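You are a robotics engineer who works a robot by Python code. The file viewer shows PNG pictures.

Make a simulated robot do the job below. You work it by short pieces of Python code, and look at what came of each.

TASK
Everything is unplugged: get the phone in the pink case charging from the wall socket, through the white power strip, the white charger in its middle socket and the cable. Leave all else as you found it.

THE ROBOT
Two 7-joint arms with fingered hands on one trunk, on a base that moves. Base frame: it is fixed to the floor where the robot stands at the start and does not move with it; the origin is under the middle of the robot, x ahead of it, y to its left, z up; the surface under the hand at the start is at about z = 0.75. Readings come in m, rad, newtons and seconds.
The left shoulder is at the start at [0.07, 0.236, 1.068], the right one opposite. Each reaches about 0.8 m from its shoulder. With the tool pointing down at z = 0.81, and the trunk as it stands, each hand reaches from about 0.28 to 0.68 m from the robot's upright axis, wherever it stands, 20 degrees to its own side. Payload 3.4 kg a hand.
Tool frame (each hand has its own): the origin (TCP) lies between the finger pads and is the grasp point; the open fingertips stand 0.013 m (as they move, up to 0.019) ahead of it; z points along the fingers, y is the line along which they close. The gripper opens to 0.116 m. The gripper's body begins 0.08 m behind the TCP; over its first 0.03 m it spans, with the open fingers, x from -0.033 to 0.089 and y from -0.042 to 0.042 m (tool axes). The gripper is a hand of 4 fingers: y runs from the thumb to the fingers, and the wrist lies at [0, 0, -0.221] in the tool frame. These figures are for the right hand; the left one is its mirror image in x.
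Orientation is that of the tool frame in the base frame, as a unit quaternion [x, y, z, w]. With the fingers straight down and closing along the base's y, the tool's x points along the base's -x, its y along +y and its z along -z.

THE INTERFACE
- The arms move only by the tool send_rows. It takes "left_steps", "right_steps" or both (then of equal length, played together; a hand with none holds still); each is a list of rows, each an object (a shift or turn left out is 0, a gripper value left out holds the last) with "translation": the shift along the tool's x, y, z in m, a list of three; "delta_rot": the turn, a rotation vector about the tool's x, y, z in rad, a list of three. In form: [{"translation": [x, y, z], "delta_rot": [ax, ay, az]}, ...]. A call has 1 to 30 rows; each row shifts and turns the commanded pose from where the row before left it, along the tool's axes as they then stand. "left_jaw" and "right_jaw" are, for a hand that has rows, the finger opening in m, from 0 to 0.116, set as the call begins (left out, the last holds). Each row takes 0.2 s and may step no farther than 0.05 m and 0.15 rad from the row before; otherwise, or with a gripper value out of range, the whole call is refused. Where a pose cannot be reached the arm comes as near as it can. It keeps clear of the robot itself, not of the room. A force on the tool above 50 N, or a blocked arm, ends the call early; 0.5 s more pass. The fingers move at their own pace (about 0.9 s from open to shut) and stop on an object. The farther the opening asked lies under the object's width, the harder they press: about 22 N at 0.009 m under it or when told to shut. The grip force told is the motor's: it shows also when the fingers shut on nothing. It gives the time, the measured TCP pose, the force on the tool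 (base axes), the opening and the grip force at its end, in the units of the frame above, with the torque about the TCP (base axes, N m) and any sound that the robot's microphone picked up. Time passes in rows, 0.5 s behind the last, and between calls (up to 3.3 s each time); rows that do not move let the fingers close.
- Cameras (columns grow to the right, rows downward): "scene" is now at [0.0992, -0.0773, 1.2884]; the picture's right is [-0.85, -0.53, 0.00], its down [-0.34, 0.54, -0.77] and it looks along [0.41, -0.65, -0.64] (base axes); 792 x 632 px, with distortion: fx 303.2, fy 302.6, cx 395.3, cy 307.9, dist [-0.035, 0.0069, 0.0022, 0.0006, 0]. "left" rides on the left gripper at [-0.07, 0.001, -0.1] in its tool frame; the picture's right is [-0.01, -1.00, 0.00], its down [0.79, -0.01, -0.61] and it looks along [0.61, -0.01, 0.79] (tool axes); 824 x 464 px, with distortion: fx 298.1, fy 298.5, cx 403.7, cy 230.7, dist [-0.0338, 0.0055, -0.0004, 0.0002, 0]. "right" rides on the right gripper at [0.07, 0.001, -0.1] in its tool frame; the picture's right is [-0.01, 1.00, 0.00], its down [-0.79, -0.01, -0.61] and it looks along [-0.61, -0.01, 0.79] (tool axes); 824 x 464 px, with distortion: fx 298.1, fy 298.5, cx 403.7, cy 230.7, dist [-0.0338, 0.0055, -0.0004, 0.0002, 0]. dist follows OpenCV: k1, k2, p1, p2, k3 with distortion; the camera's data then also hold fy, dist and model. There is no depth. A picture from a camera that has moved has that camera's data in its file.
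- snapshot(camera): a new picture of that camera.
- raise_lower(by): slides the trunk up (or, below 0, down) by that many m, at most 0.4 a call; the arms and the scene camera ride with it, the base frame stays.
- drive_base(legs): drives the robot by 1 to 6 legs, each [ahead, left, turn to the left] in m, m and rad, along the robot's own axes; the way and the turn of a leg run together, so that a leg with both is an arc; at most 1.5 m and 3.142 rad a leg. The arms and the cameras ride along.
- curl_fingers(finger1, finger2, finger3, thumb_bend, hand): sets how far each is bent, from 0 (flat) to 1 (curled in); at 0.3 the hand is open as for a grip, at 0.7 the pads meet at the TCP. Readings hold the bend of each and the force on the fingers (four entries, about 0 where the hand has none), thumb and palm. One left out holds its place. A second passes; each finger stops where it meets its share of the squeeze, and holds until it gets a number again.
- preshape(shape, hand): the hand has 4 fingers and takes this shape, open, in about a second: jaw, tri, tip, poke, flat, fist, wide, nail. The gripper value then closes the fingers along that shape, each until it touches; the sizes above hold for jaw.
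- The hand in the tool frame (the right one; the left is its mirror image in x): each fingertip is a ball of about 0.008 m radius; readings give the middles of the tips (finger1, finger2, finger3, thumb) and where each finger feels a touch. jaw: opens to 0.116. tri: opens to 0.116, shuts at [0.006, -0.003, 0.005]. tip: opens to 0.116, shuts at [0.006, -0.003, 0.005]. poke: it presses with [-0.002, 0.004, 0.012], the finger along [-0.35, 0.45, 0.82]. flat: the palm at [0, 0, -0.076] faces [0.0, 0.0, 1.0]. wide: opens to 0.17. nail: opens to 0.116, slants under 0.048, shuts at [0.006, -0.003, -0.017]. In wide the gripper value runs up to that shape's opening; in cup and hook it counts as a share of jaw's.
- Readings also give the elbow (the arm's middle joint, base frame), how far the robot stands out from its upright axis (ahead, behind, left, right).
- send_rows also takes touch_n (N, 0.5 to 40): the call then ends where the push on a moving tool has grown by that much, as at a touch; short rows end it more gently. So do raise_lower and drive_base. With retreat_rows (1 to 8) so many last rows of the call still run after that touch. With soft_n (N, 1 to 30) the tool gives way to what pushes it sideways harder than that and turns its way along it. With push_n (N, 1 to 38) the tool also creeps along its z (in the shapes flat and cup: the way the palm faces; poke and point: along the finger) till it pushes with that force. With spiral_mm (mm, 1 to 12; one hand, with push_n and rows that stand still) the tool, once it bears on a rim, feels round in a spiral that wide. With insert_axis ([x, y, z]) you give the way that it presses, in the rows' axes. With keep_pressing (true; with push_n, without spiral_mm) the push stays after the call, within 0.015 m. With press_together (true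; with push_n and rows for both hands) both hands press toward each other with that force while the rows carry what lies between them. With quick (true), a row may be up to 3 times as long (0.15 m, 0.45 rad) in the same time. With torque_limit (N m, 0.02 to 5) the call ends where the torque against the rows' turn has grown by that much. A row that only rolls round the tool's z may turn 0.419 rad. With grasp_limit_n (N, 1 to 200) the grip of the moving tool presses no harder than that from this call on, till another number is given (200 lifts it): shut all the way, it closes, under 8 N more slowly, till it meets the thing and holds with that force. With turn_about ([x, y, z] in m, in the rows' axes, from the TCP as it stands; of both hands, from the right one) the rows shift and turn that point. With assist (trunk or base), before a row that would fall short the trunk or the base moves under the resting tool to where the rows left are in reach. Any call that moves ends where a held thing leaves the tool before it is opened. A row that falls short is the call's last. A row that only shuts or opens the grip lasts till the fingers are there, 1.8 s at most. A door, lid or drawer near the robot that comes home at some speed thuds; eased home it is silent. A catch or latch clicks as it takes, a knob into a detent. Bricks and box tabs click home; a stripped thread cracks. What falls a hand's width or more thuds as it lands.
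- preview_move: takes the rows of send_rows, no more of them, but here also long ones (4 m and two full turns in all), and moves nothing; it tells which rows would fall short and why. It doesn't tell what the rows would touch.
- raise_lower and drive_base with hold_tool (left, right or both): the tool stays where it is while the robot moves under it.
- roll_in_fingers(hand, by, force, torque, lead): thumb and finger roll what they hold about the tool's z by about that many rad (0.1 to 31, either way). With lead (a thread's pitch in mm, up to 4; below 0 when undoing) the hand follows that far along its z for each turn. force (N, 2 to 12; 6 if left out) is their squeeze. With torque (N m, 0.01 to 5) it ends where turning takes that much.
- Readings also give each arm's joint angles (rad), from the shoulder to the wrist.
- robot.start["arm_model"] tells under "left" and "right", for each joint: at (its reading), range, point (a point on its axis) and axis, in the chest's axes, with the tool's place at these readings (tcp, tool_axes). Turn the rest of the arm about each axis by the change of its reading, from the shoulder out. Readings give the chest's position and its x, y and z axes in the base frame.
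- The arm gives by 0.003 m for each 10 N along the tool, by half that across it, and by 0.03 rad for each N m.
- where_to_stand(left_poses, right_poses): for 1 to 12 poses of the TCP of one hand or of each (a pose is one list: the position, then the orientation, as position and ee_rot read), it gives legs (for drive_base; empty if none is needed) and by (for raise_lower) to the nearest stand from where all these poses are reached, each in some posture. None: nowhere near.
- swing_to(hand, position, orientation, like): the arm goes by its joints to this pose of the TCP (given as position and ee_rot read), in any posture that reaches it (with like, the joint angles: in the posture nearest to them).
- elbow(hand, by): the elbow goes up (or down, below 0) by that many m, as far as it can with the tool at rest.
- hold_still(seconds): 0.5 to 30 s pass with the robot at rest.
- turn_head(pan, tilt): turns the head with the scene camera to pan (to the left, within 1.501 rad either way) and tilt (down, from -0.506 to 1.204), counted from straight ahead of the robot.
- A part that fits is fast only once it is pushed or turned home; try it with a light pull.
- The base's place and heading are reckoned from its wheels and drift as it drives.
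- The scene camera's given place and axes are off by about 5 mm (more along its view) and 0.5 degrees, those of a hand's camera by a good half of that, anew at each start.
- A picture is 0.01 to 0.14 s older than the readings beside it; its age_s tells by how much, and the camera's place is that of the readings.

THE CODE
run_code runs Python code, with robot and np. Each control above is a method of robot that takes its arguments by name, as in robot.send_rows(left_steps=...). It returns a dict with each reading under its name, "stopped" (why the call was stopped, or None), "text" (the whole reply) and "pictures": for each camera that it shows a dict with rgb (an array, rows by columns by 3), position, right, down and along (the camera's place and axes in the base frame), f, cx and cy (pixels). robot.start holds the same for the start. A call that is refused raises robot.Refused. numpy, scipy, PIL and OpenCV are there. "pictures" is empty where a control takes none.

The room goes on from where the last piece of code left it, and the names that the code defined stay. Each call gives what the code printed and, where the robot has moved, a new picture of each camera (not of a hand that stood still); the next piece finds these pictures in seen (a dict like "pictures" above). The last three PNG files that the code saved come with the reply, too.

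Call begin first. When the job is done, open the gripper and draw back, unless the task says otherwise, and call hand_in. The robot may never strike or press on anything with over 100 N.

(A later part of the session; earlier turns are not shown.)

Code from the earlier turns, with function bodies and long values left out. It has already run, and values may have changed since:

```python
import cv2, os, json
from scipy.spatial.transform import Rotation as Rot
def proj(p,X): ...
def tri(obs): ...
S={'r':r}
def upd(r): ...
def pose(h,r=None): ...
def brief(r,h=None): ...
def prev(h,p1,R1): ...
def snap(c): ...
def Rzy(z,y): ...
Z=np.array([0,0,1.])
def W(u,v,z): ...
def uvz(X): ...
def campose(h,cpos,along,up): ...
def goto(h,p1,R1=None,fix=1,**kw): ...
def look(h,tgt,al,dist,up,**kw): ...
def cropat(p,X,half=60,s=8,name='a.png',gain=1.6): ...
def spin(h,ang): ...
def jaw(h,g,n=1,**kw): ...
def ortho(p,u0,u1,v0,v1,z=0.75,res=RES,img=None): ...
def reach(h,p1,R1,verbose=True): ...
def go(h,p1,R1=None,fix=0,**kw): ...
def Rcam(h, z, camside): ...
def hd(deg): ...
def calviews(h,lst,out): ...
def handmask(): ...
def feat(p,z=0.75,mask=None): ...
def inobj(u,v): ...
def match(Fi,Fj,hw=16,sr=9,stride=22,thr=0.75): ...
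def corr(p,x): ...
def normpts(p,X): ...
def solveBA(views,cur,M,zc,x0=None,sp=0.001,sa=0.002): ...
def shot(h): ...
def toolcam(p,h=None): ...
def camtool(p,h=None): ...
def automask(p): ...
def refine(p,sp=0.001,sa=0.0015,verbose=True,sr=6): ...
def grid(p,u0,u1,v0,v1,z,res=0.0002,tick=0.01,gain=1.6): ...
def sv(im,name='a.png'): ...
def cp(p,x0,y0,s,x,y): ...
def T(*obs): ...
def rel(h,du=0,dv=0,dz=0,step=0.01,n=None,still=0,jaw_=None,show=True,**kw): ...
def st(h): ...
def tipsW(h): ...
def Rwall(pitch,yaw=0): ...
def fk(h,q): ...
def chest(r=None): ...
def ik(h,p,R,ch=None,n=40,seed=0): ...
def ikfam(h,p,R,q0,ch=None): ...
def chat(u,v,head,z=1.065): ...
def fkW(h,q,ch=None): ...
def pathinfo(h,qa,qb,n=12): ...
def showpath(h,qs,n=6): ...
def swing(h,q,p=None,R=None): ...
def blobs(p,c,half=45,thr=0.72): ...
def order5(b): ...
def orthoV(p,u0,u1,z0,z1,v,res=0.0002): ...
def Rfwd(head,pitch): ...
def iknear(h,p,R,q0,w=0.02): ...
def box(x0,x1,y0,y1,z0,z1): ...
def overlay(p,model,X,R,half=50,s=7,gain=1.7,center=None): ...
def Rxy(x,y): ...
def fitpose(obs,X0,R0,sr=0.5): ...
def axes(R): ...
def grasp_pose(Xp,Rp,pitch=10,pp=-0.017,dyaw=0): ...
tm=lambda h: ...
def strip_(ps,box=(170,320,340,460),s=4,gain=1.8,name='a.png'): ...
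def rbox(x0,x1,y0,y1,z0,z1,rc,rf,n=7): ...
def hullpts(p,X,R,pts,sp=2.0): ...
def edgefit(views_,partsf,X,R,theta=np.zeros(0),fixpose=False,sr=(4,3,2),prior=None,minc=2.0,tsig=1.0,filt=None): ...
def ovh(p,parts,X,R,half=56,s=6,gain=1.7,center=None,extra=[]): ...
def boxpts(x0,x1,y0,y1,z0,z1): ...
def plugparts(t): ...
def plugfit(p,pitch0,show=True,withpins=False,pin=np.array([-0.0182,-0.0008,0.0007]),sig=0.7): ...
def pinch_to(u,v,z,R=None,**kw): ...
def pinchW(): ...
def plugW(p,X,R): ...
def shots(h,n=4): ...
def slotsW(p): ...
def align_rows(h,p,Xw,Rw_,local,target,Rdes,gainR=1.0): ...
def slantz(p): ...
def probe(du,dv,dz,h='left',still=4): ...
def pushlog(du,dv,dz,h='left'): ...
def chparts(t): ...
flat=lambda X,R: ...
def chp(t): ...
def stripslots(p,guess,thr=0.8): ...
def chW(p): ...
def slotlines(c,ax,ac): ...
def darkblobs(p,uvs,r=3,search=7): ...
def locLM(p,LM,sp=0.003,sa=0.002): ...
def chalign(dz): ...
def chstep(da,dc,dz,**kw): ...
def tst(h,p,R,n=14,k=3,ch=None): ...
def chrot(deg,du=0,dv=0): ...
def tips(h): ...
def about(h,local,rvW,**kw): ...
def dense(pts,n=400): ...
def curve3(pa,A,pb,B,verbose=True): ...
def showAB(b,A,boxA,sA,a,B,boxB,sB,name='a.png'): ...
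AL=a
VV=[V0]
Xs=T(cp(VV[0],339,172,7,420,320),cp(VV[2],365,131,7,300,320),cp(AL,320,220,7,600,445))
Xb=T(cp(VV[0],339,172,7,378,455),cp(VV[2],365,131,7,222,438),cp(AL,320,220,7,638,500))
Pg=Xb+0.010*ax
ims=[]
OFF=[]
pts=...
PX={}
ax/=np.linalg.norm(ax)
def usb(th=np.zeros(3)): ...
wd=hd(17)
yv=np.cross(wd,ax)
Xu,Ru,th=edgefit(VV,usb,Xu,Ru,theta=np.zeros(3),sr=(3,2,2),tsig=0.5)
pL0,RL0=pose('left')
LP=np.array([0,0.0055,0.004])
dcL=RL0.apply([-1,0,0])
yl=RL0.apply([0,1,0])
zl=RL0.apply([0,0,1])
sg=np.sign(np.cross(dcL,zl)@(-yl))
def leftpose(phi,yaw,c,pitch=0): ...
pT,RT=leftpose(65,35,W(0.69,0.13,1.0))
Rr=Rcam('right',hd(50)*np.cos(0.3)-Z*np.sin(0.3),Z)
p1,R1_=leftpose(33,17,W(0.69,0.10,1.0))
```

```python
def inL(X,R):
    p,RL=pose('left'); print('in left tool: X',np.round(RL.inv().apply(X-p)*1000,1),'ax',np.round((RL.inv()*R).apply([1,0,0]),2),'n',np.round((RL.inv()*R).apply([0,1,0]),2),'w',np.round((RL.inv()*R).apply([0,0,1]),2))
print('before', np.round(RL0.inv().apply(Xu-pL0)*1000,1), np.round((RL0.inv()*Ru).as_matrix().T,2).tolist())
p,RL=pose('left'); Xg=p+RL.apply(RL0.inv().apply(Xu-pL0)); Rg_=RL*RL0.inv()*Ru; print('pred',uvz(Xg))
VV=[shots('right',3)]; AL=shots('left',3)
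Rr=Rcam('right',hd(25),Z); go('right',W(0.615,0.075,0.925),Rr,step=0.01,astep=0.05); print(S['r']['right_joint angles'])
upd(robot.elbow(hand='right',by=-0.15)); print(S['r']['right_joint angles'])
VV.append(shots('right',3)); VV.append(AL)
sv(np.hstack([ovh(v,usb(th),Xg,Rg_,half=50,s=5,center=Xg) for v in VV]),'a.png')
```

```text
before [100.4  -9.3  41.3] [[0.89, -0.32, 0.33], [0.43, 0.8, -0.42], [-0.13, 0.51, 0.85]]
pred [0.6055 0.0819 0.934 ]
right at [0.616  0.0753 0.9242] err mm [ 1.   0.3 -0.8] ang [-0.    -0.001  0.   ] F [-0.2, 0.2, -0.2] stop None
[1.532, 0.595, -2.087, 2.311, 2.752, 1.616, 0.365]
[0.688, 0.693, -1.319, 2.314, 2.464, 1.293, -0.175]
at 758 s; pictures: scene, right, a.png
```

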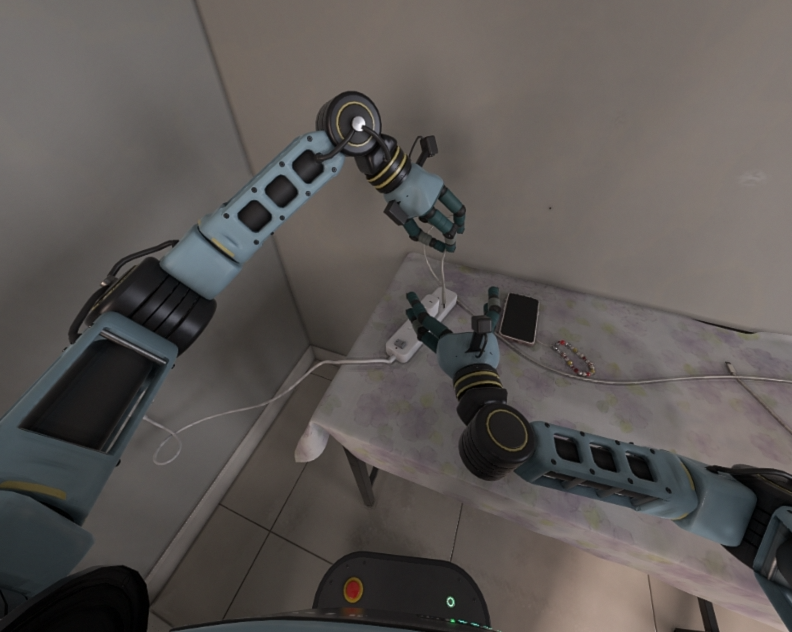

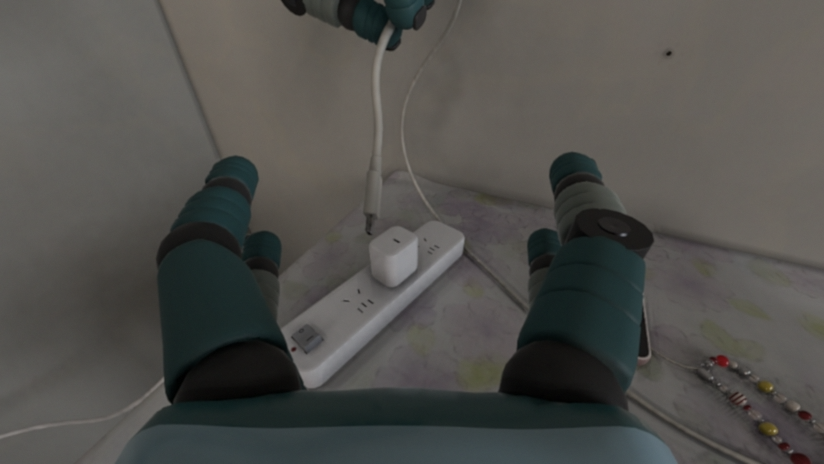

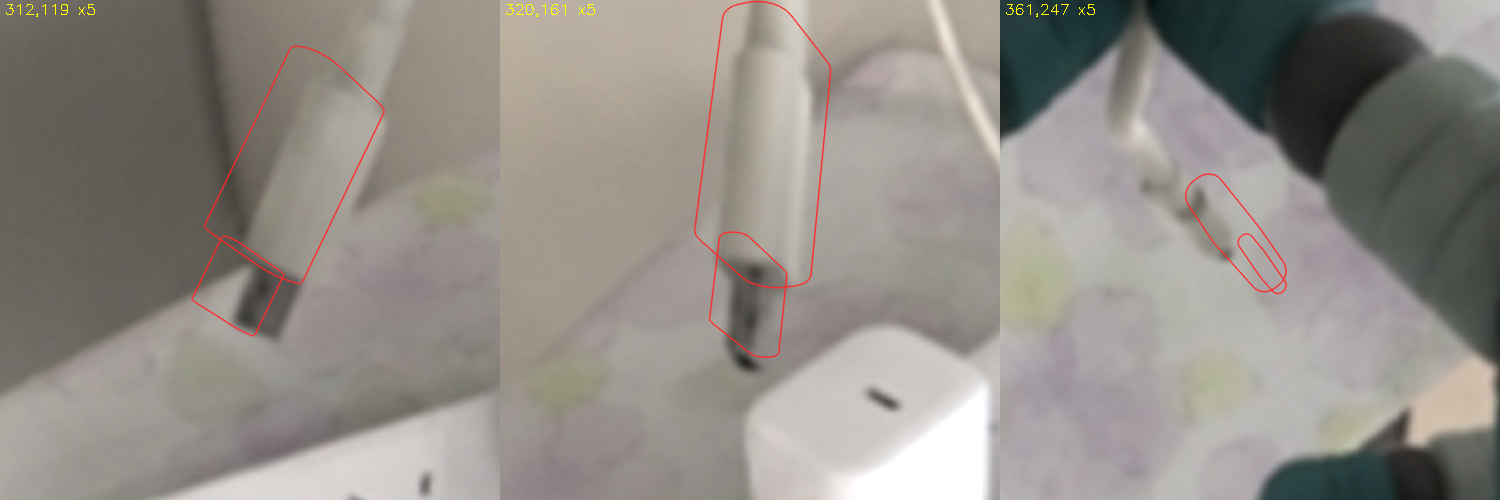

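```python
def plugfit(views,offs,s,back,tip,whint,show=True):
    Xb=T(*[cp(v,o[0],o[1],s,*q) for v,o,q in zip(views,offs,back) if q]); Xt=T(*[cp(v,o[0],o[1],s,*q) for v,o,q in zip(views,offs,tip) if q])
    ax=(Xt-Xb)/np.linalg.norm(Xt-Xb); X=Xt-0.0069*ax; return X,Rxy(ax,np.cross(whint,ax))
USB=usb(th)
def usbf(t=None): return USB
def pr_(X,R): print(np.round(uvz(X)*1000,1),'ax',np.round(uvz(R.apply([1,0,0])),3),'n',np.round(uvz(R.apply([0,1,0])),3),'w',np.round(uvz(R.apply([0,0,1])),3))
Xu,Ru=plugfit(VV,[(312,119),(320,161),(361,247)],5,[(357,108),(272,68),(190,205)],[(257,333),(248,366),(228,255)],hd(25))
Xu,Ru,_=edgefit(VV[:2],usbf,Xu,Ru,sr=(3,2,2)); pr_(Xu,Ru); inL(Xu,Ru)
sv(np.hstack([ovh(v,USB,Xu,Ru,half=42,s=6,center=Xu) for v in VV]),'a.png')
```

```text
[622.5  89.1 939.8] [(np.float64(-2.2), np.float64(-1.6)), (np.float64(0.8), np.float64(1.4)), (np.float64(0.2), np.float64(-1.3))]
[603.6  82.2 924.7] [(np.float64(-1.8), np.float64(-0.2)), (np.float64(0.1), np.float64(-0.2)), (np.float64(0.1), np.float64(-1.2))]
edgefit n 121 med 0.15 sd mm [0.12 0.09 0.15] deg [0.46 0.88 0.35]
[609.8  84.9 927.2] ax [-0.738 -0.277 -0.615] n [-0.367  0.93   0.022] w [ 0.566  0.242 -0.788]
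in left tool: X [101.2  -3.7  45.6] ax [ 0.89 -0.21  0.41] n [ 0.45  0.57 -0.68] w [-0.09  0.79  0.61]
at 758 s; pictures: a.png
```

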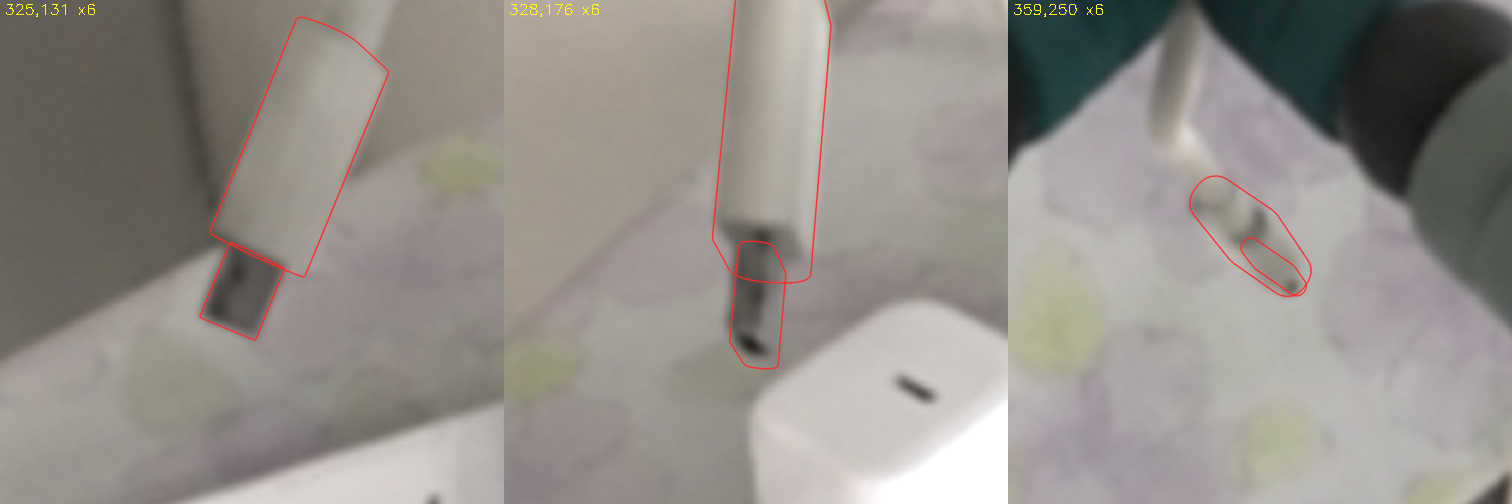

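```python
pL1,RL1=pose('left'); XL=RL1.inv().apply(Xu-pL1); RuL=RL1.inv()*Ru
def handpts(h,gap=0.0,near=None):
    s=1 if h=='right' else -1; P=[]
    for x in (-0.033,0,0.033):
        for y in (-0.042,0,0.042):
            for z in (-0.076,-0.1,-0.123,-0.15): P.append((x,y,z,0.002))
    for t in np.linspace(0,1,5): P.append((s*(0.033+0.04*t),0,-0.125+0.02*t,0.01))
    P.append((s*0.074,0,-0.108,0.02))
    for x,g in ((s*0.019,near if near is not None else gap),(-s*0.019,gap)):
        for sy in (1,-1):
            tip=np.array([x,sy*(g/2+0.008),0.005]); kn=np.array([x,sy*(0.048+g*0.18),-0.042]); ba=np.array([x,sy*0.032,-0.085])
            for t in np.linspace(0,1,5): P.append((*(tip*(1-t)+kn*t),0.009+0.004*t)); P.append((*(kn*(1-t)+ba*t),0.013))
    return np.array(P)
def clear(pl,Rl,pr,Rr,gl=0,gr=0,nl=None,nr=None):
    A=handpts('left',gl,nl);B=handpts('right',gr,nr); a=pl+Rl.apply(A[:,:3]); b=pr+Rr.apply(B[:,:3])
    D=np.linalg.norm(a[:,None]-b[None],axis=2)-A[:,3][:,None]-B[:,3][None]; i,j=np.unravel_index(D.argmin(),D.shape); return round(D.min()*1000),np.round(A[i,:3]*1000).tolist(),np.round(B[j,:3]*1000).tolist()
def rgrip(X,R,back=0.0125,zc=0.004):
    Rr=Rot.from_matrix(np.array([-R.apply([1,0,0]),-R.apply([0,1,0]),R.apply([0,0,1])]).T)
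    return X-back*R.apply([1,0,0])-Rr.apply([-0.019,0,zc]),Rr
print('now',clear(pL1,RL1,*rgrip(Xu,Ru),gr=0.04,nr=0.06))
dc1=RL1.apply([-1,0,0]); nW=Ru.apply([0,1,0])
for phi,yaw,pit in [(30,15,35),(40,15,35),(30,25,35)]:
    Rn=Rot.from_rotvec([0,0,np.radians(yaw)])*Rot.from_rotvec(-nW*np.radians(pit))*Rot.from_rotvec(sg*dc1*np.radians(phi))*RL1
    pn=W(0.715,0.13,1.01)-Rn.apply(LP)
    Rup=Rn*Rot.from_rotvec([np.radians(-0.65*phi),0,0])*RuL; Xp=pn+Rn.apply(XL)
    print(phi,yaw,pit,'zl',np.round(uvz(Rn.apply([0,0,1])),2),'dc',np.round(uvz(Rn.apply([-1,0,0])),2),np.round((Rn.inv()*Rup).apply([0,0,1]),2)); pr_(Xp,Rup)
    print(clear(pn,Rn,*rgrip(Xp,Rup),gr=0.04,nr=0.06)); tst('left',pn,Rn,n=6,k=1); tst('right',*rgrip(Xp,Rup),n=10,k=3)
```

```text
now (-4, [19.0, -44.0, -53.0], [74.0, 0.0, -108.0])
30 15 35 zl [ 0.51 -0.7  -0.5 ] dc [ 0.56 -0.17  0.81] [-0.09  0.95  0.31]
[673.8 111.6 909.9] ax [-0.305 -0.212 -0.928] n [-0.47   0.881 -0.047] w [ 0.828  0.422 -0.369]
(22, [19.0, -48.0, -42.0], [74.0, 0.0, -108.0])
    [(0.76, [1.1, 0.4, -0.7, 1.5, -1.7, 1.2, -1.6], [0.35, 0.39, 0.97])]
    [(0.41, [0.4, 0.1, -0.6, 2.1, -0.2, -1.3, 2.0], [0.39, -0.19, 0.83]), (0.04, [0.2, -0.4, -0.4, 2.1, 2.8, 1.2, -1.6], [0.29, -0.09, 0.82]), (0.0, [1.6, 0.6, -1.7, 2.1, -2.9, 1.3, -0.1], [0.52, -0.28, 1.06])]
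40 15 35 zl [ 0.39 -0.81 -0.43] dc [ 0.56 -0.17  0.81] [-0.09  0.98  0.2 ]
[668.  108.2 913.2] ax [-0.325 -0.228 -0.918] n [-0.426  0.902 -0.073] w [ 0.844  0.367 -0.391]
(33, [19.0, -48.0, -42.0], [74.0, 0.0, -108.0])
    [(0.65, [1.1, 0.3, -0.6, 1.3, -1.6, 1.3, -1.8], [0.36, 0.36, 0.96])]
    [(0.41, [0.7, 0.3, -0.9, 2.1, -0.1, -1.4, 2.3], [0.45, -0.23, 0.88]), (0.0, [0.2, -0.4, -0.4, 2.1, 2.7, 1.2, -1.6], [0.29, -0.08, 0.83]), (0.0, [1.8, 0.5, -1.9, 2.1, 0.4, -1.3, -3.0], [0.52, -0.26, 1.12])]
30 25 35 zl [ 0.62 -0.61 -0.5 ] dc [ 0.58 -0.07  0.81] [-0.09  0.95  0.31]
[677.6 104.7 909.9] ax [-0.263 -0.262 -0.928] n [-0.616  0.786 -0.047] w [ 0.743  0.559 -0.369]
(22, [19.0, -48.0, -42.0], [74.0, 0.0, -108.0])
    [(0.84, [1.1, 0.4, -0.8, 1.6, -1.9, 1.1, -1.3], [0.34, 0.4, 0.98])]
    [(0.0, [1.2, 0.8, -1.4, 2.1, -2.9, 1.0, -0.4], [0.5, -0.32, 1.0]), (0.0, [1.9, 0.7, -2.1, 2.1, 0.3, -0.9, -3.0], [0.51, -0.3, 1.13]), (0.0, [0.2, -0.4, -0.2, 2.1, -0.1, -1.2, 1.2], [0.29, -0.08, 0.83])]
at 758 s; pictures: none, as the robot has not moved
```

```python
phi,yaw,pit=38,15,53
Rn=Rot.from_rotvec([0,0,np.radians(yaw)])*Rot.from_rotvec(-nW*np.radians(pit))*Rot.from_rotvec(sg*dc1*np.radians(phi))*RL1
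pn=W(0.705,0.125,1.02)-Rn.apply(LP)
Rup=Rn*Rot.from_rotvec([np.radians(-0.65*phi),0,0])*RuL; Xp=pn+Rn.apply(XL)
print('zl',np.round(uvz(Rn.apply([0,0,1])),2),'dc',np.round(uvz(Rn.apply([-1,0,0])),2)); pr_(Xp,Rup)
print(clear(pn,Rn,*rgrip(Xp,Rup),gr=0.04,nr=0.06)); tst('left',pn,Rn,n=6,k=1); tst('right',*rgrip(Xp,Rup),n=10,k=3)
print(clear(pn,Rn,*pose('right'),gr=0.116))
go('left',pn,Rn,step=0.005,astep=0.04); tips('left'); print(S['r']['left_joint angles'])
```

```text
zl [ 0.52 -0.71 -0.47] dc [ 0.34 -0.33  0.88]
[685.2 123.4 912. ] ax [-0.079 -0.043 -0.996] n [-0.419  0.908 -0.006] w [ 0.904  0.417 -0.089]
(31, [19.0, -48.0, -42.0], [74.0, 0.0, -108.0])
    [(0.8, [1.1, 0.4, -0.7, 1.5, -1.7, 1.1, -1.9], [0.35, 0.4, 0.97])]
    [(0.28, [0.1, -0.1, -0.5, 2.1, -0.5, -0.8, 1.9], [0.3, -0.15, 0.8]), (0.14, [0.0, -0.3, -0.5, 2.1, 2.7, 0.7, -1.4], [0.27, -0.12, 0.81]), (0.1, [0.8, 0.5, -1.2, 2.1, 2.8, 1.2, -0.3], [0.47, -0.27, 0.91])]
(71, [19.0, -48.0, -42.0], [19.0, -66.0, 5.0])
left at [0.6972 0.1249 1.0208] err mm [-1.4  0.5 -1.5] ang [-0.005  0.001 -0.005] F [-0.7, -0.1, 0.1] stop None
left jaw [0.65, 0.67, 0.72, 0.7] [[-19.1, 14.4, 4.9], [20.2, 13.3, 4.4], [19.3, -3.7, 3.6], [-18.9, -2.1, 5.4]] gf 14.9 [0.1, 0.0, 0.0, 0.0, 0.0, 0.0]
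[1.194, 0.492, -0.853, 1.576, -1.618, 1.038, -1.822]
at 762 s; pictures: scene, right, left
```

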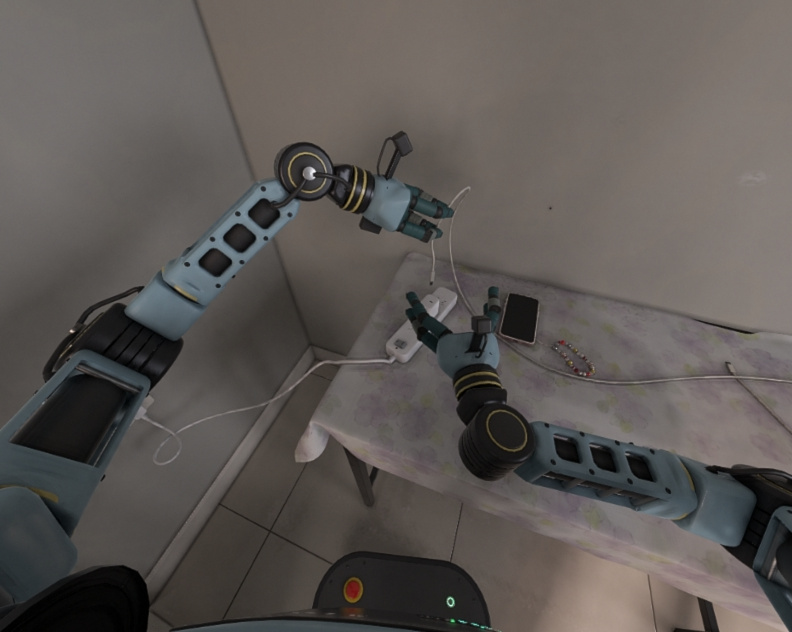

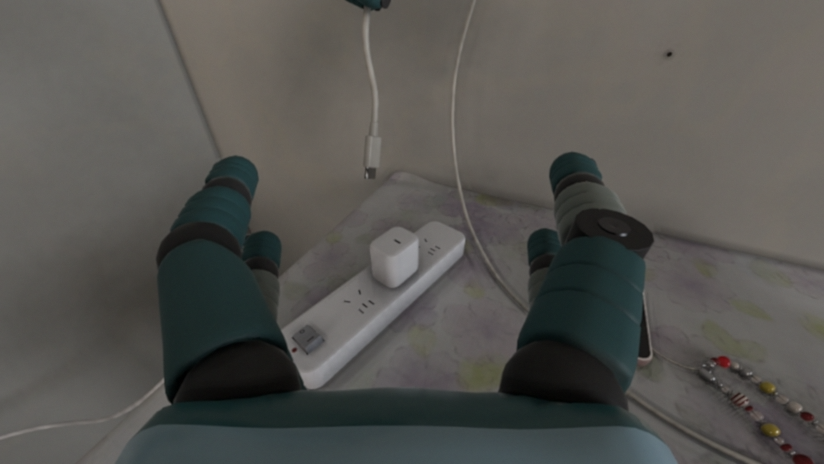

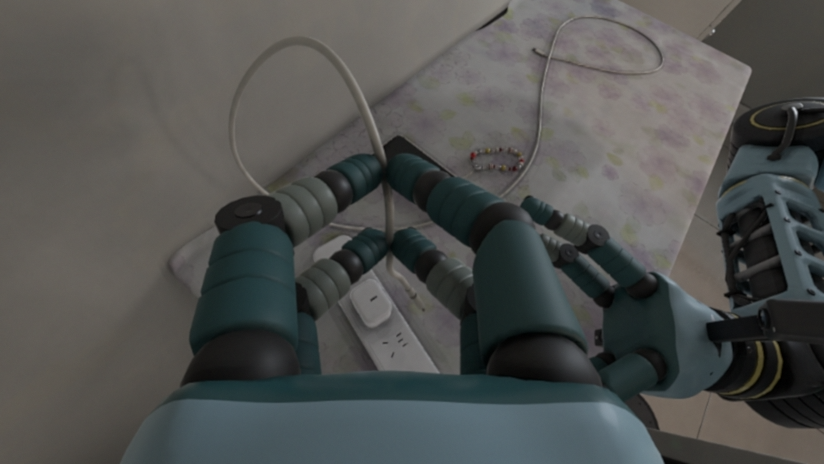

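```python
AL=shots('left',3); v0=shots('right',3)
Xt=T((v0,369.5,179),(AL,423,310)); Xb=T((v0,374,137),(AL,414,296))
Pg=(Xt+Xb)/2; VV=[v0]
for hh in [2,42]:
    Rr=Rcam('right',hd(hh),Z); pp=Pg-0.028*hd(hh)+0.0*Z
    print(clear(*pose('left'),pp,Rr,gr=0.116))
    go('right',pp,Rr,step=0.01,astep=0.06); VV.append(shots('right',3)); print(S['r']['right_joint angles'])
def crops(VV,P,hw=35,hh=55,s=7,name='a.png'):
    ims=[]; OFF=[]
    for v in VV:
        x,y=proj(v,P); x=int(x);y=int(y); OFF.append((x-hw,y-hh))
        M=np.float32([[s,0,-(x-hw-0.5)*s-0.5],[0,s,-(y-hh-0.5)*s-0.5]])
        ims.append(np.clip(cv2.warpAffine(v['rgb'],M,(2*hw*s,2*hh*s),flags=cv2.INTER_CUBIC)*1.8,0,255).astype(np.uint8))
    sv(np.hstack(ims),name); print(OFF,'panel',2*hw*s); return OFF
OFF=crops(VV,Pg)
```

```text
[663.7 122.5 912. ] [(np.float64(-2.4), np.float64(0.7)), (np.float64(0.0), np.float64(-2.1))]
[674.3 123.8 934.4] [(np.float64(-2.8), np.float64(0.9)), (np.float64(0.2), np.float64(-2.6))]
(70, [19.0, -48.0, -42.0], [74.0, 0.0, -108.0])
right at [0.6402 0.1222 0.9228] err mm [-0.9  0.  -0.4] ang [-0.001  0.001  0.   ] F [-0.3, -0.3, -0.7] stop None
[0.71, 0.178, -1.3, 1.873, 2.3, 1.674, -0.269]
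(71, [19.0, -48.0, -42.0], [19.0, -66.0, 5.0])
right at [0.6487 0.1029 0.9227] err mm [ 0.5 -1.5 -0.5] ang [-0.003 -0.002  0.002] F [-0.5, -0.6, -0.1] stop None
[0.756, 0.815, -1.246, 2.199, 2.595, 0.798, -0.091]
[(334, 104), (366, 130), (365, 130)] panel 490
at 767 s; pictures: scene, right, a.png
```

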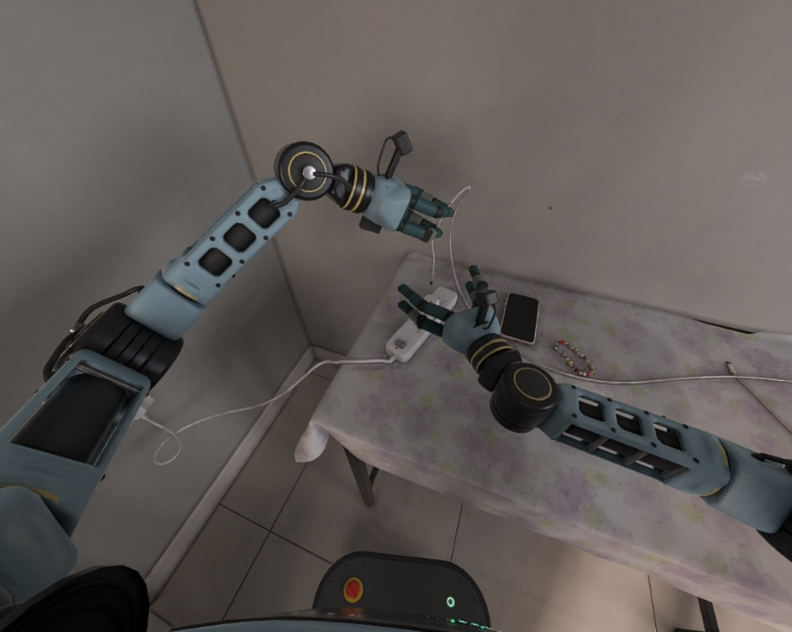

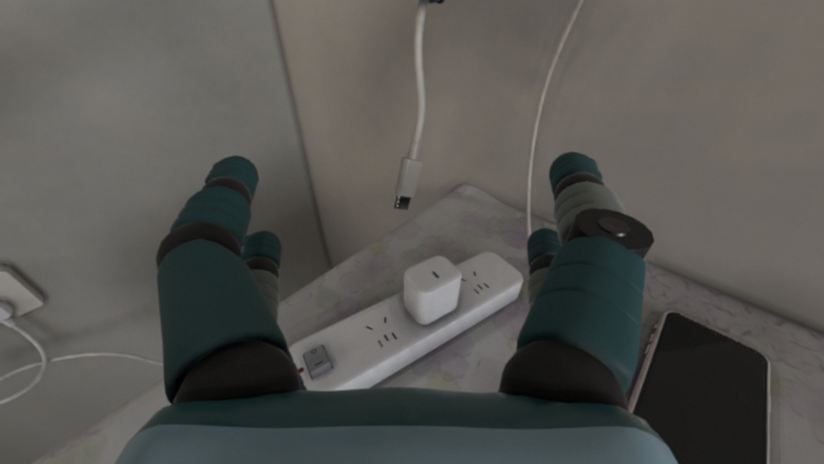

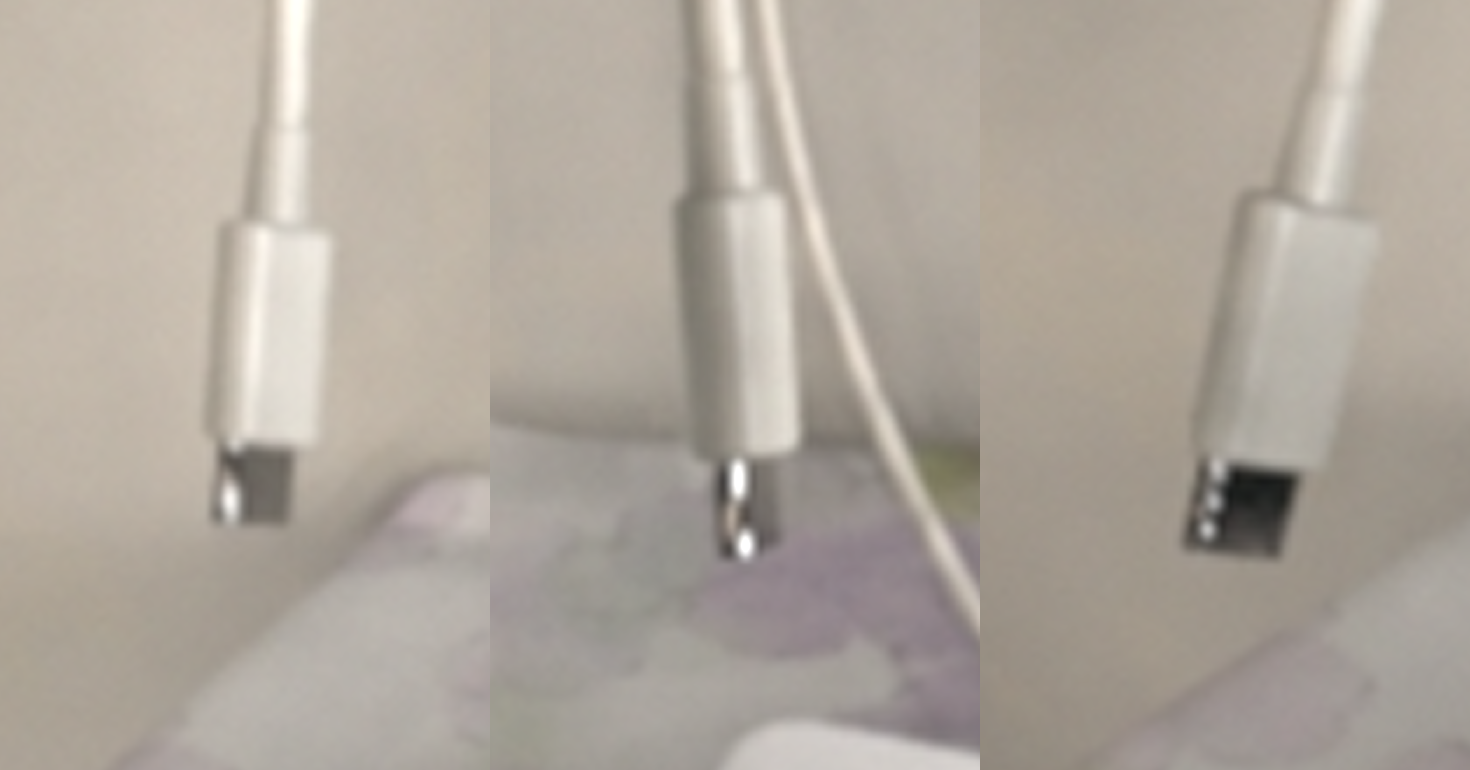

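```python
Xu,Ru=plugfit(VV,OFF,7,[(277,226),(242,197),(328,210)],[(249,522),(259,552),(250,552)],hd(-17))
Xu,Ru,_=edgefit(VV,usbf,Xu,Ru,sr=(3,2,2)); pr_(Xu,Ru); inL(Xu,Ru)
sv(np.hstack([ovh(v,USB,Xu,Ru,half=42,s=6,center=Xu-0.006*Ru.apply([1,0,0])) for v in VV]),'a.png')
print(clear(*pose('left'),*rgrip(Xu,Ru),gr=0.04,nr=0.06)); tst('right',*rgrip(Xu,Ru),n=10,k=3)
```

```text
[677.8 124.  933.9] [(np.float64(0.7), np.float64(0.8)), (np.float64(-0.2), np.float64(-0.6)), (np.float64(-0.8), np.float64(-0.5))]
[667.5 122.7 910.9] [(np.float64(1.0), np.float64(0.4)), (np.float64(-0.3), np.float64(-0.6)), (np.float64(-1.0), np.float64(-0.0))]
edgefit n 186 med 0.37 sd mm [0.1  0.04 0.07] deg [0.31 0.6  0.56]
[670.5 122.8 917. ] ax [-0.416 -0.077 -0.906] n [ 0.19   0.967 -0.169] w [ 0.89  -0.242 -0.387]
in left tool: X [101.7 -15.1  37.2] ax [ 0.91 -0.31  0.26] n [ 0.4   0.76 -0.5 ] w [-0.04  0.57  0.82]
(-17, [19.0, -36.0, -74.0], [74.0, 0.0, -108.0])
    [(0.16, [0.7, -0.2, -0.9, 1.6, -0.8, -1.8, 2.4], [0.41, -0.08, 0.88]), (0.05, [1.6, 0.0, -1.7, 1.6, -2.7, 2.0, 0.1], [0.52, -0.12, 1.07]), (0.01, [1.0, -0.1, -1.1, 1.6, 2.8, 2.0, -0.5], [0.47, -0.11, 0.93])]
at 767 s; pictures: a.png
```

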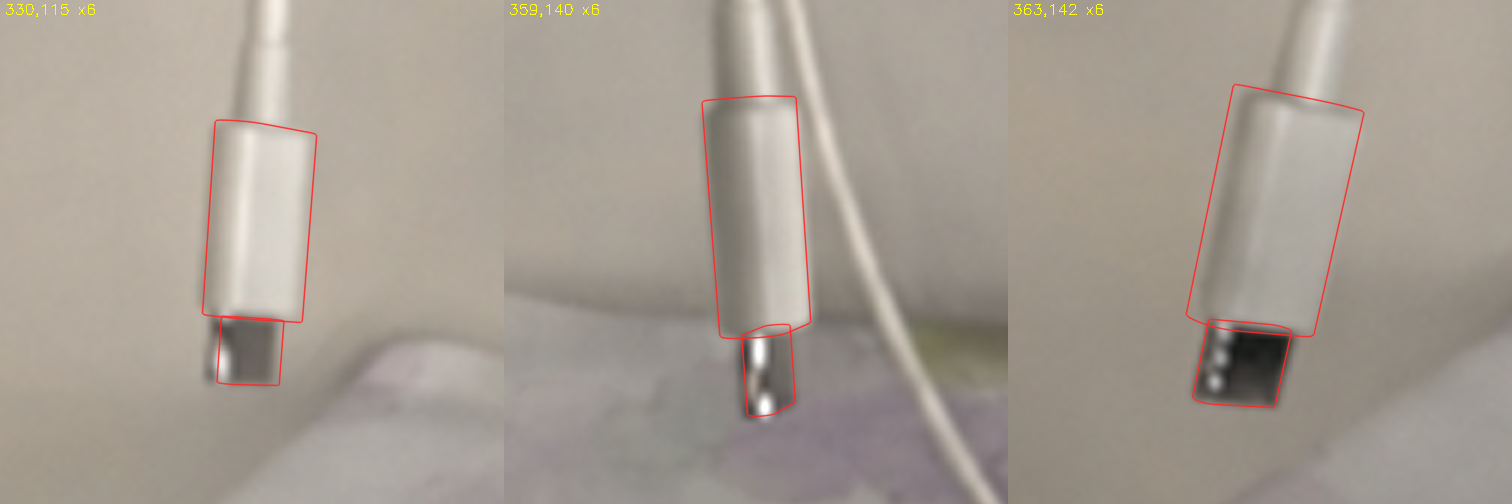

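```python
def rgripN(X,R,back=0.0125,zc=0.004,dyaw=0):
    ax=R.apply([1,0,0]); Rr=Rot.from_rotvec(-ax*np.radians(dyaw))*Rot.from_matrix(np.array([-ax,-R.apply([0,1,0]),R.apply([0,0,1])]).T)
    return X-back*ax-Rr.apply([0.019,0,zc]),Rr
print('clear near pair',clear(*pose('left'),*rgripN(Xu,Ru),gr=0.116,nr=0.04),clear(*pose('left'),*rgripN(Xu,Ru,dyaw=10),gr=0.116,nr=0.04))
pL2,RL2=pose('left'); ax=Ru.apply([1,0,0]); rv=np.cross(ax,-Z); rv*=np.arcsin(np.linalg.norm(rv))/np.linalg.norm(rv)
Q=Rot.from_rotvec([0,0,np.radians(15)])*Rot.from_rotvec(rv); Xn=W(0.685,0.118,0.905)
pn=Xn+Q.apply(pL2-Xu); Rn=Q*RL2; print(uvz(pn),uvz(Rn.apply([0,0,1])),uvz(Rn.apply([-1,0,0]))); tst('left',pn,Rn,n=6,k=2)
tst('right',*rgripN(Xn,Q*Ru),n=10,k=3)
print(clear(pn,Rn,*pose('right'),gr=0.116))
go('left',pn,Rn,step=0.005,astep=0.03); print(S['r']['left_joint angles'])
VV=[shots('right',3)]; Xu,Ru=Xn,Q*Ru
Rr=Rcam('right',hd(0),Z); go('right',Xn-0.028*hd(0)+0.005*Z,Rr,step=0.01,astep=0.06); VV.append(shots('right',3)); print(S['r']['right_joint angles'])
OFF=crops(VV,Xn+0.006*Z)
```

```text
clear near pair (-2, [33.0, -42.0, -76.0], [74.0, 0.0, -108.0]) (1, [19.0, -44.0, -53.0], [74.0, 0.0, -108.0])
[0.6678 0.1068 1.0124] [ 0.8396 -0.4759 -0.262 ] [ 0.058  -0.401   0.9143]
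    [(0.33, [1.1, 0.6, -1.0, 2.1, -2.5, 0.8, -1.2], [0.31, 0.44, 0.97]), (0.33, [0.8, 0.5, -0.8, 2.1, -2.5, 0.9, -1.5], [0.3, 0.4, 0.91])]
    [(0.38, [0.8, 0.2, -1.4, 1.8, 2.4, 1.6, -0.1], [0.47, -0.19, 0.89]), (0.02, [-0.0, -0.4, -0.6, 1.8, 1.6, 0.8, -0.5], [0.25, -0.09, 0.82]), (0.0, [-0.0, -0.4, -0.6, 1.8, -1.5, -0.7, 2.6], [0.24, -0.09, 0.82])]
(33, [33.0, -42.0, -76.0], [19.0, -69.0, -42.0])
left at [0.6679 0.1071 1.0106] err mm [ 0.   0.3 -1.8] ang [ 0.011  0.002 -0.001] F [-0.1, 0.1, -0.8] stop None
[0.99, 0.595, -0.934, 2.063, -2.499, 0.846, -1.332]
right at [0.6574 0.1204 0.9103] err mm [0.4 2.4 0.3] ang [ 0.003  0.003 -0.002] F [-0.2, 0.0, 0.3] stop None
[0.705, 0.173, -1.283, 1.796, 2.292, 1.642, -0.227]
[(392, 143), (369, 129)] panel 490
at 774 s; pictures: scene, right, left, a.png
```

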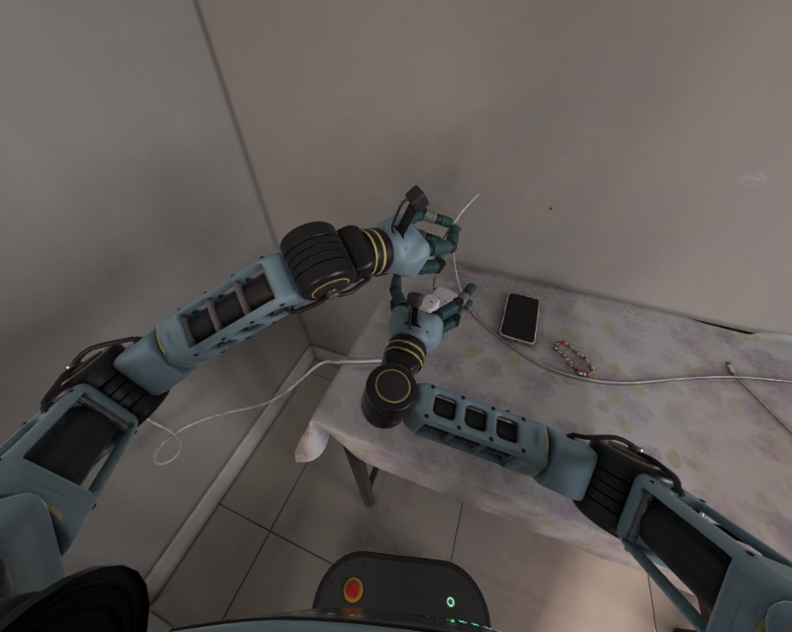

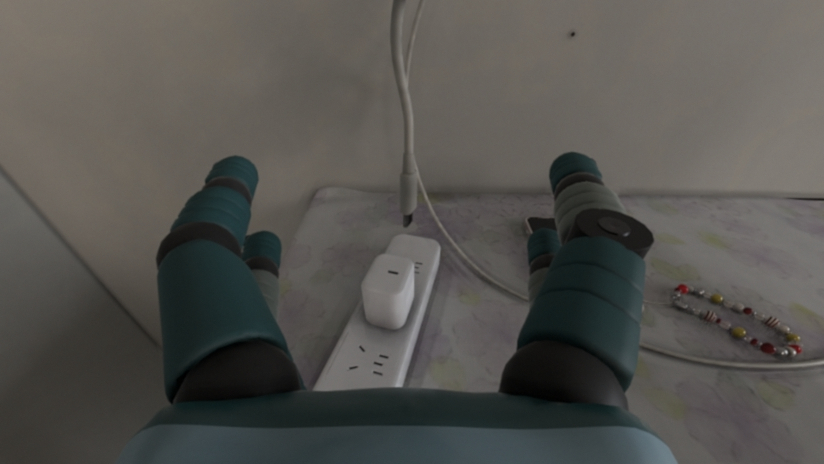

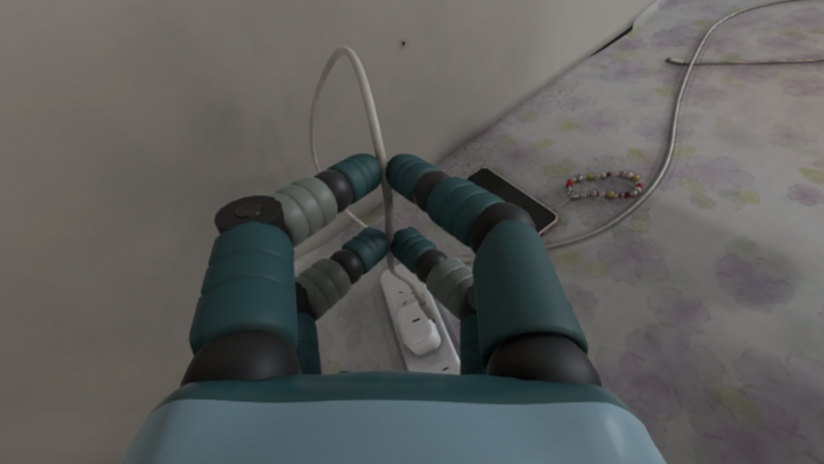

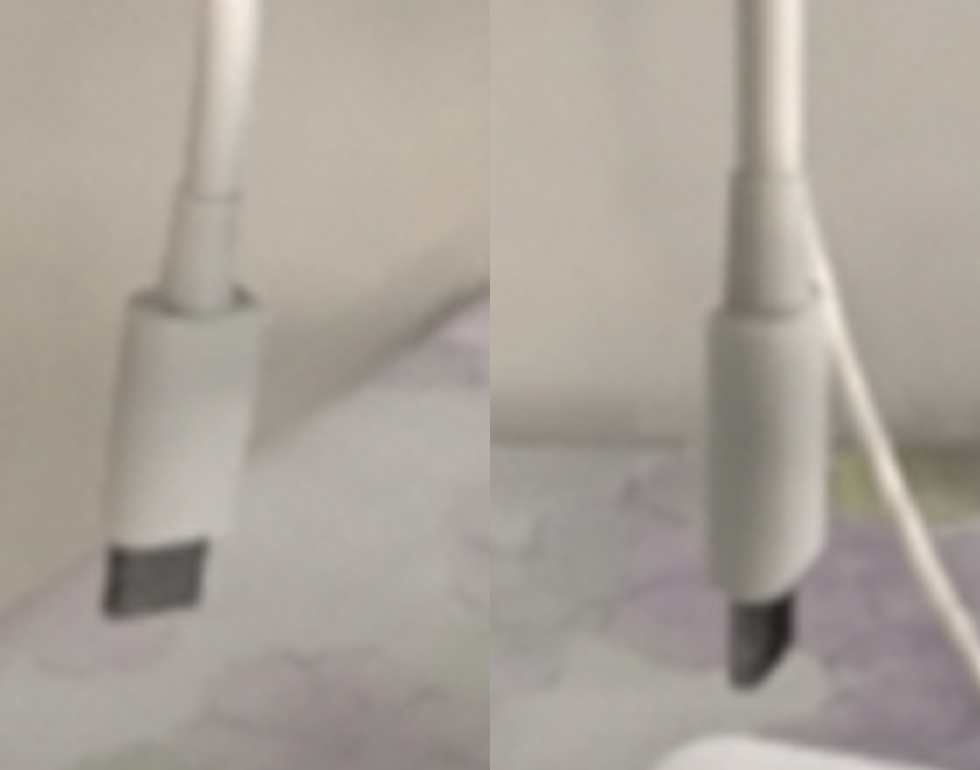

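```python
Xu,Ru=plugfit(VV,OFF,7,[(197,302),(280,305)],[(152,607),(270,665)],hd(-17))
Xu,Ru,_=edgefit(VV,usbf,Xu,Ru,sr=(2.5,2,1.5)); pr_(Xu,Ru); inL(Xu,Ru)
sv(np.hstack([ovh(v,USB,Xu,Ru,half=42,s=6,center=Xu-0.006*Ru.apply([1,0,0])) for v in VV]),'a.png')
for dy in [0,10,20,30]:
    g=rgripN(Xu,Ru,dyaw=dy); print(dy,np.round(uvz(g[1].apply([0,0,1])),2),clear(*pose('left'),*g,gr=0.116,nr=0.04)); 
tst('right',*rgripN(Xu,Ru,dyaw=10),n=10,k=3)
```

```text
[676.3 116.4 922.4] [(np.float64(-0.1), np.float64(0.9)), (np.float64(-0.2), np.float64(-1.0))]
[672.5 117.1 897.3] [(np.float64(-0.2), np.float64(0.8)), (np.float64(-0.2), np.float64(-0.9))]
edgefit n 110 med 0.24 sd mm [0.1  0.04 0.09] deg [0.24 0.59 0.58]
[672.8 116.7 904.7] ax [-0.118  0.029 -0.993] n [ 0.307  0.952 -0.008] w [ 0.945 -0.305 -0.121]
in left tool: X [102.1 -21.9  28.2] ax [ 0.93 -0.34  0.15] n [ 0.37  0.91 -0.2 ] w [-0.07  0.24  0.97]
0 [ 0.94 -0.31 -0.12] (-3, [19.0, -32.0, -85.0], [74.0, 0.0, -108.0])
10 [ 0.98 -0.14 -0.12] (-11, [33.0, -42.0, -76.0], [74.0, 0.0, -108.0])
20 [ 0.99  0.04 -0.12] (-6, [19.0, -40.0, -64.0], [74.0, 0.0, -108.0])
30 [ 0.97  0.21 -0.11] (-1, [19.0, -44.0, -53.0], [74.0, 0.0, -108.0])
    [(0.16, [0.9, 0.1, -1.4, 1.7, 2.6, 1.8, -0.1], [0.47, -0.16, 0.9]), (0.0, [1.6, 0.0, -2.0, 1.7, -2.9, 1.9, 0.5], [0.52, -0.12, 1.05]), (0.0, [0.1, -0.4, -0.7, 1.7, 1.7, 1.1, -0.5], [0.27, -0.08, 0.82])]
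at 774 s; pictures: a.png
```

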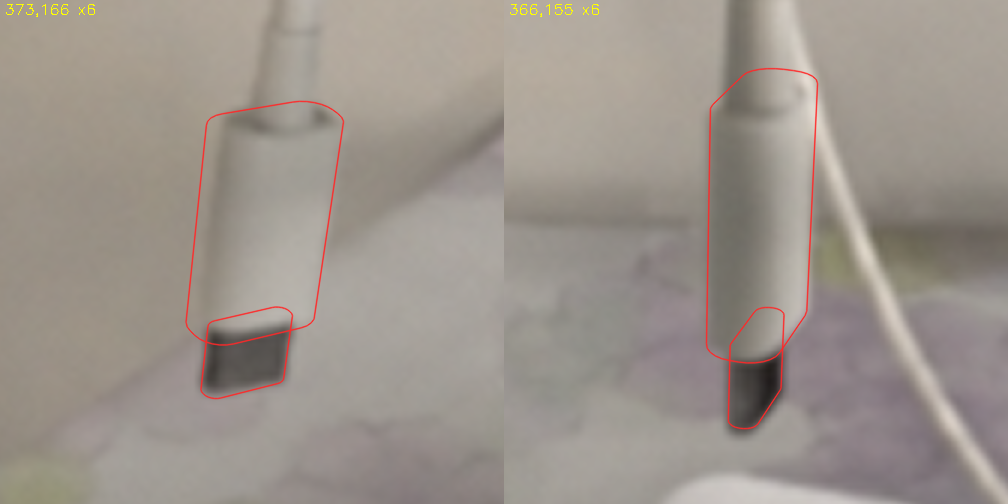

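```python
pL2,RL2=pose('left'); c=pL2+RL2.apply(LP); dc2=RL2.apply([-1,0,0]); nW=Ru.apply([0,1,0])
Q1=Rot.from_rotvec(-dc2*np.radians(48)); Q2=Rot.from_rotvec(-nW*np.radians(8))
Rn=Q2*Q1*RL2; c2=c+W(-0.005,0,0.0); pn=c2-Rn.apply(LP); print(uvz(Rn.apply([0,0,1])))
go('left',pn,Rn,step=0.005,astep=0.04); print(S['r']['left_joint angles']); tips('left')
Xu=c2+Q2.apply(Xu-c); Ru=Q2*Ru
VV=[shots('right',3)]
Rr=Rcam('right',hd(35),Z); go('right',Xu-0.028*hd(35)+0.0*Z,Rr,step=0.01,astep=0.06); VV.append(shots('right',3)); print(S['r']['right_joint angles'])
OFF=crops(VV,Xu+0.006*Z)
```

```text
[ 0.2008 -0.9175 -0.3434]
left at [0.6627 0.1136 1.0122] err mm [-0.1  2.1 -1.3] ang [-0.001  0.001  0.005] F [0.1, 0.9, 0.0] stop None
[1.161, 0.447, -0.836, 1.358, -1.131, 1.197, -2.642]
left jaw [0.65, 0.67, 0.72, 0.7] [[-19.1, 14.4, 4.9], [18.7, 12.4, 3.9], [19.3, -3.7, 3.6], [-18.9, -2.1, 5.4]] gf 15.0 [0.0, 0.0, 0.1, 0.0, 0.0, 0.0]
right at [0.6578 0.0943 0.9039] err mm [-1.4 -1.7 -1.3] ang [-0.004  0.006 -0.001] F [-1.5, 0.3, 0.0] stop None
[0.717, 0.756, -1.269, 2.155, 2.501, 0.934, -0.063]
[(382, 131), (367, 117)] panel 490
at 781 s; pictures: scene, right, left, a.png
```

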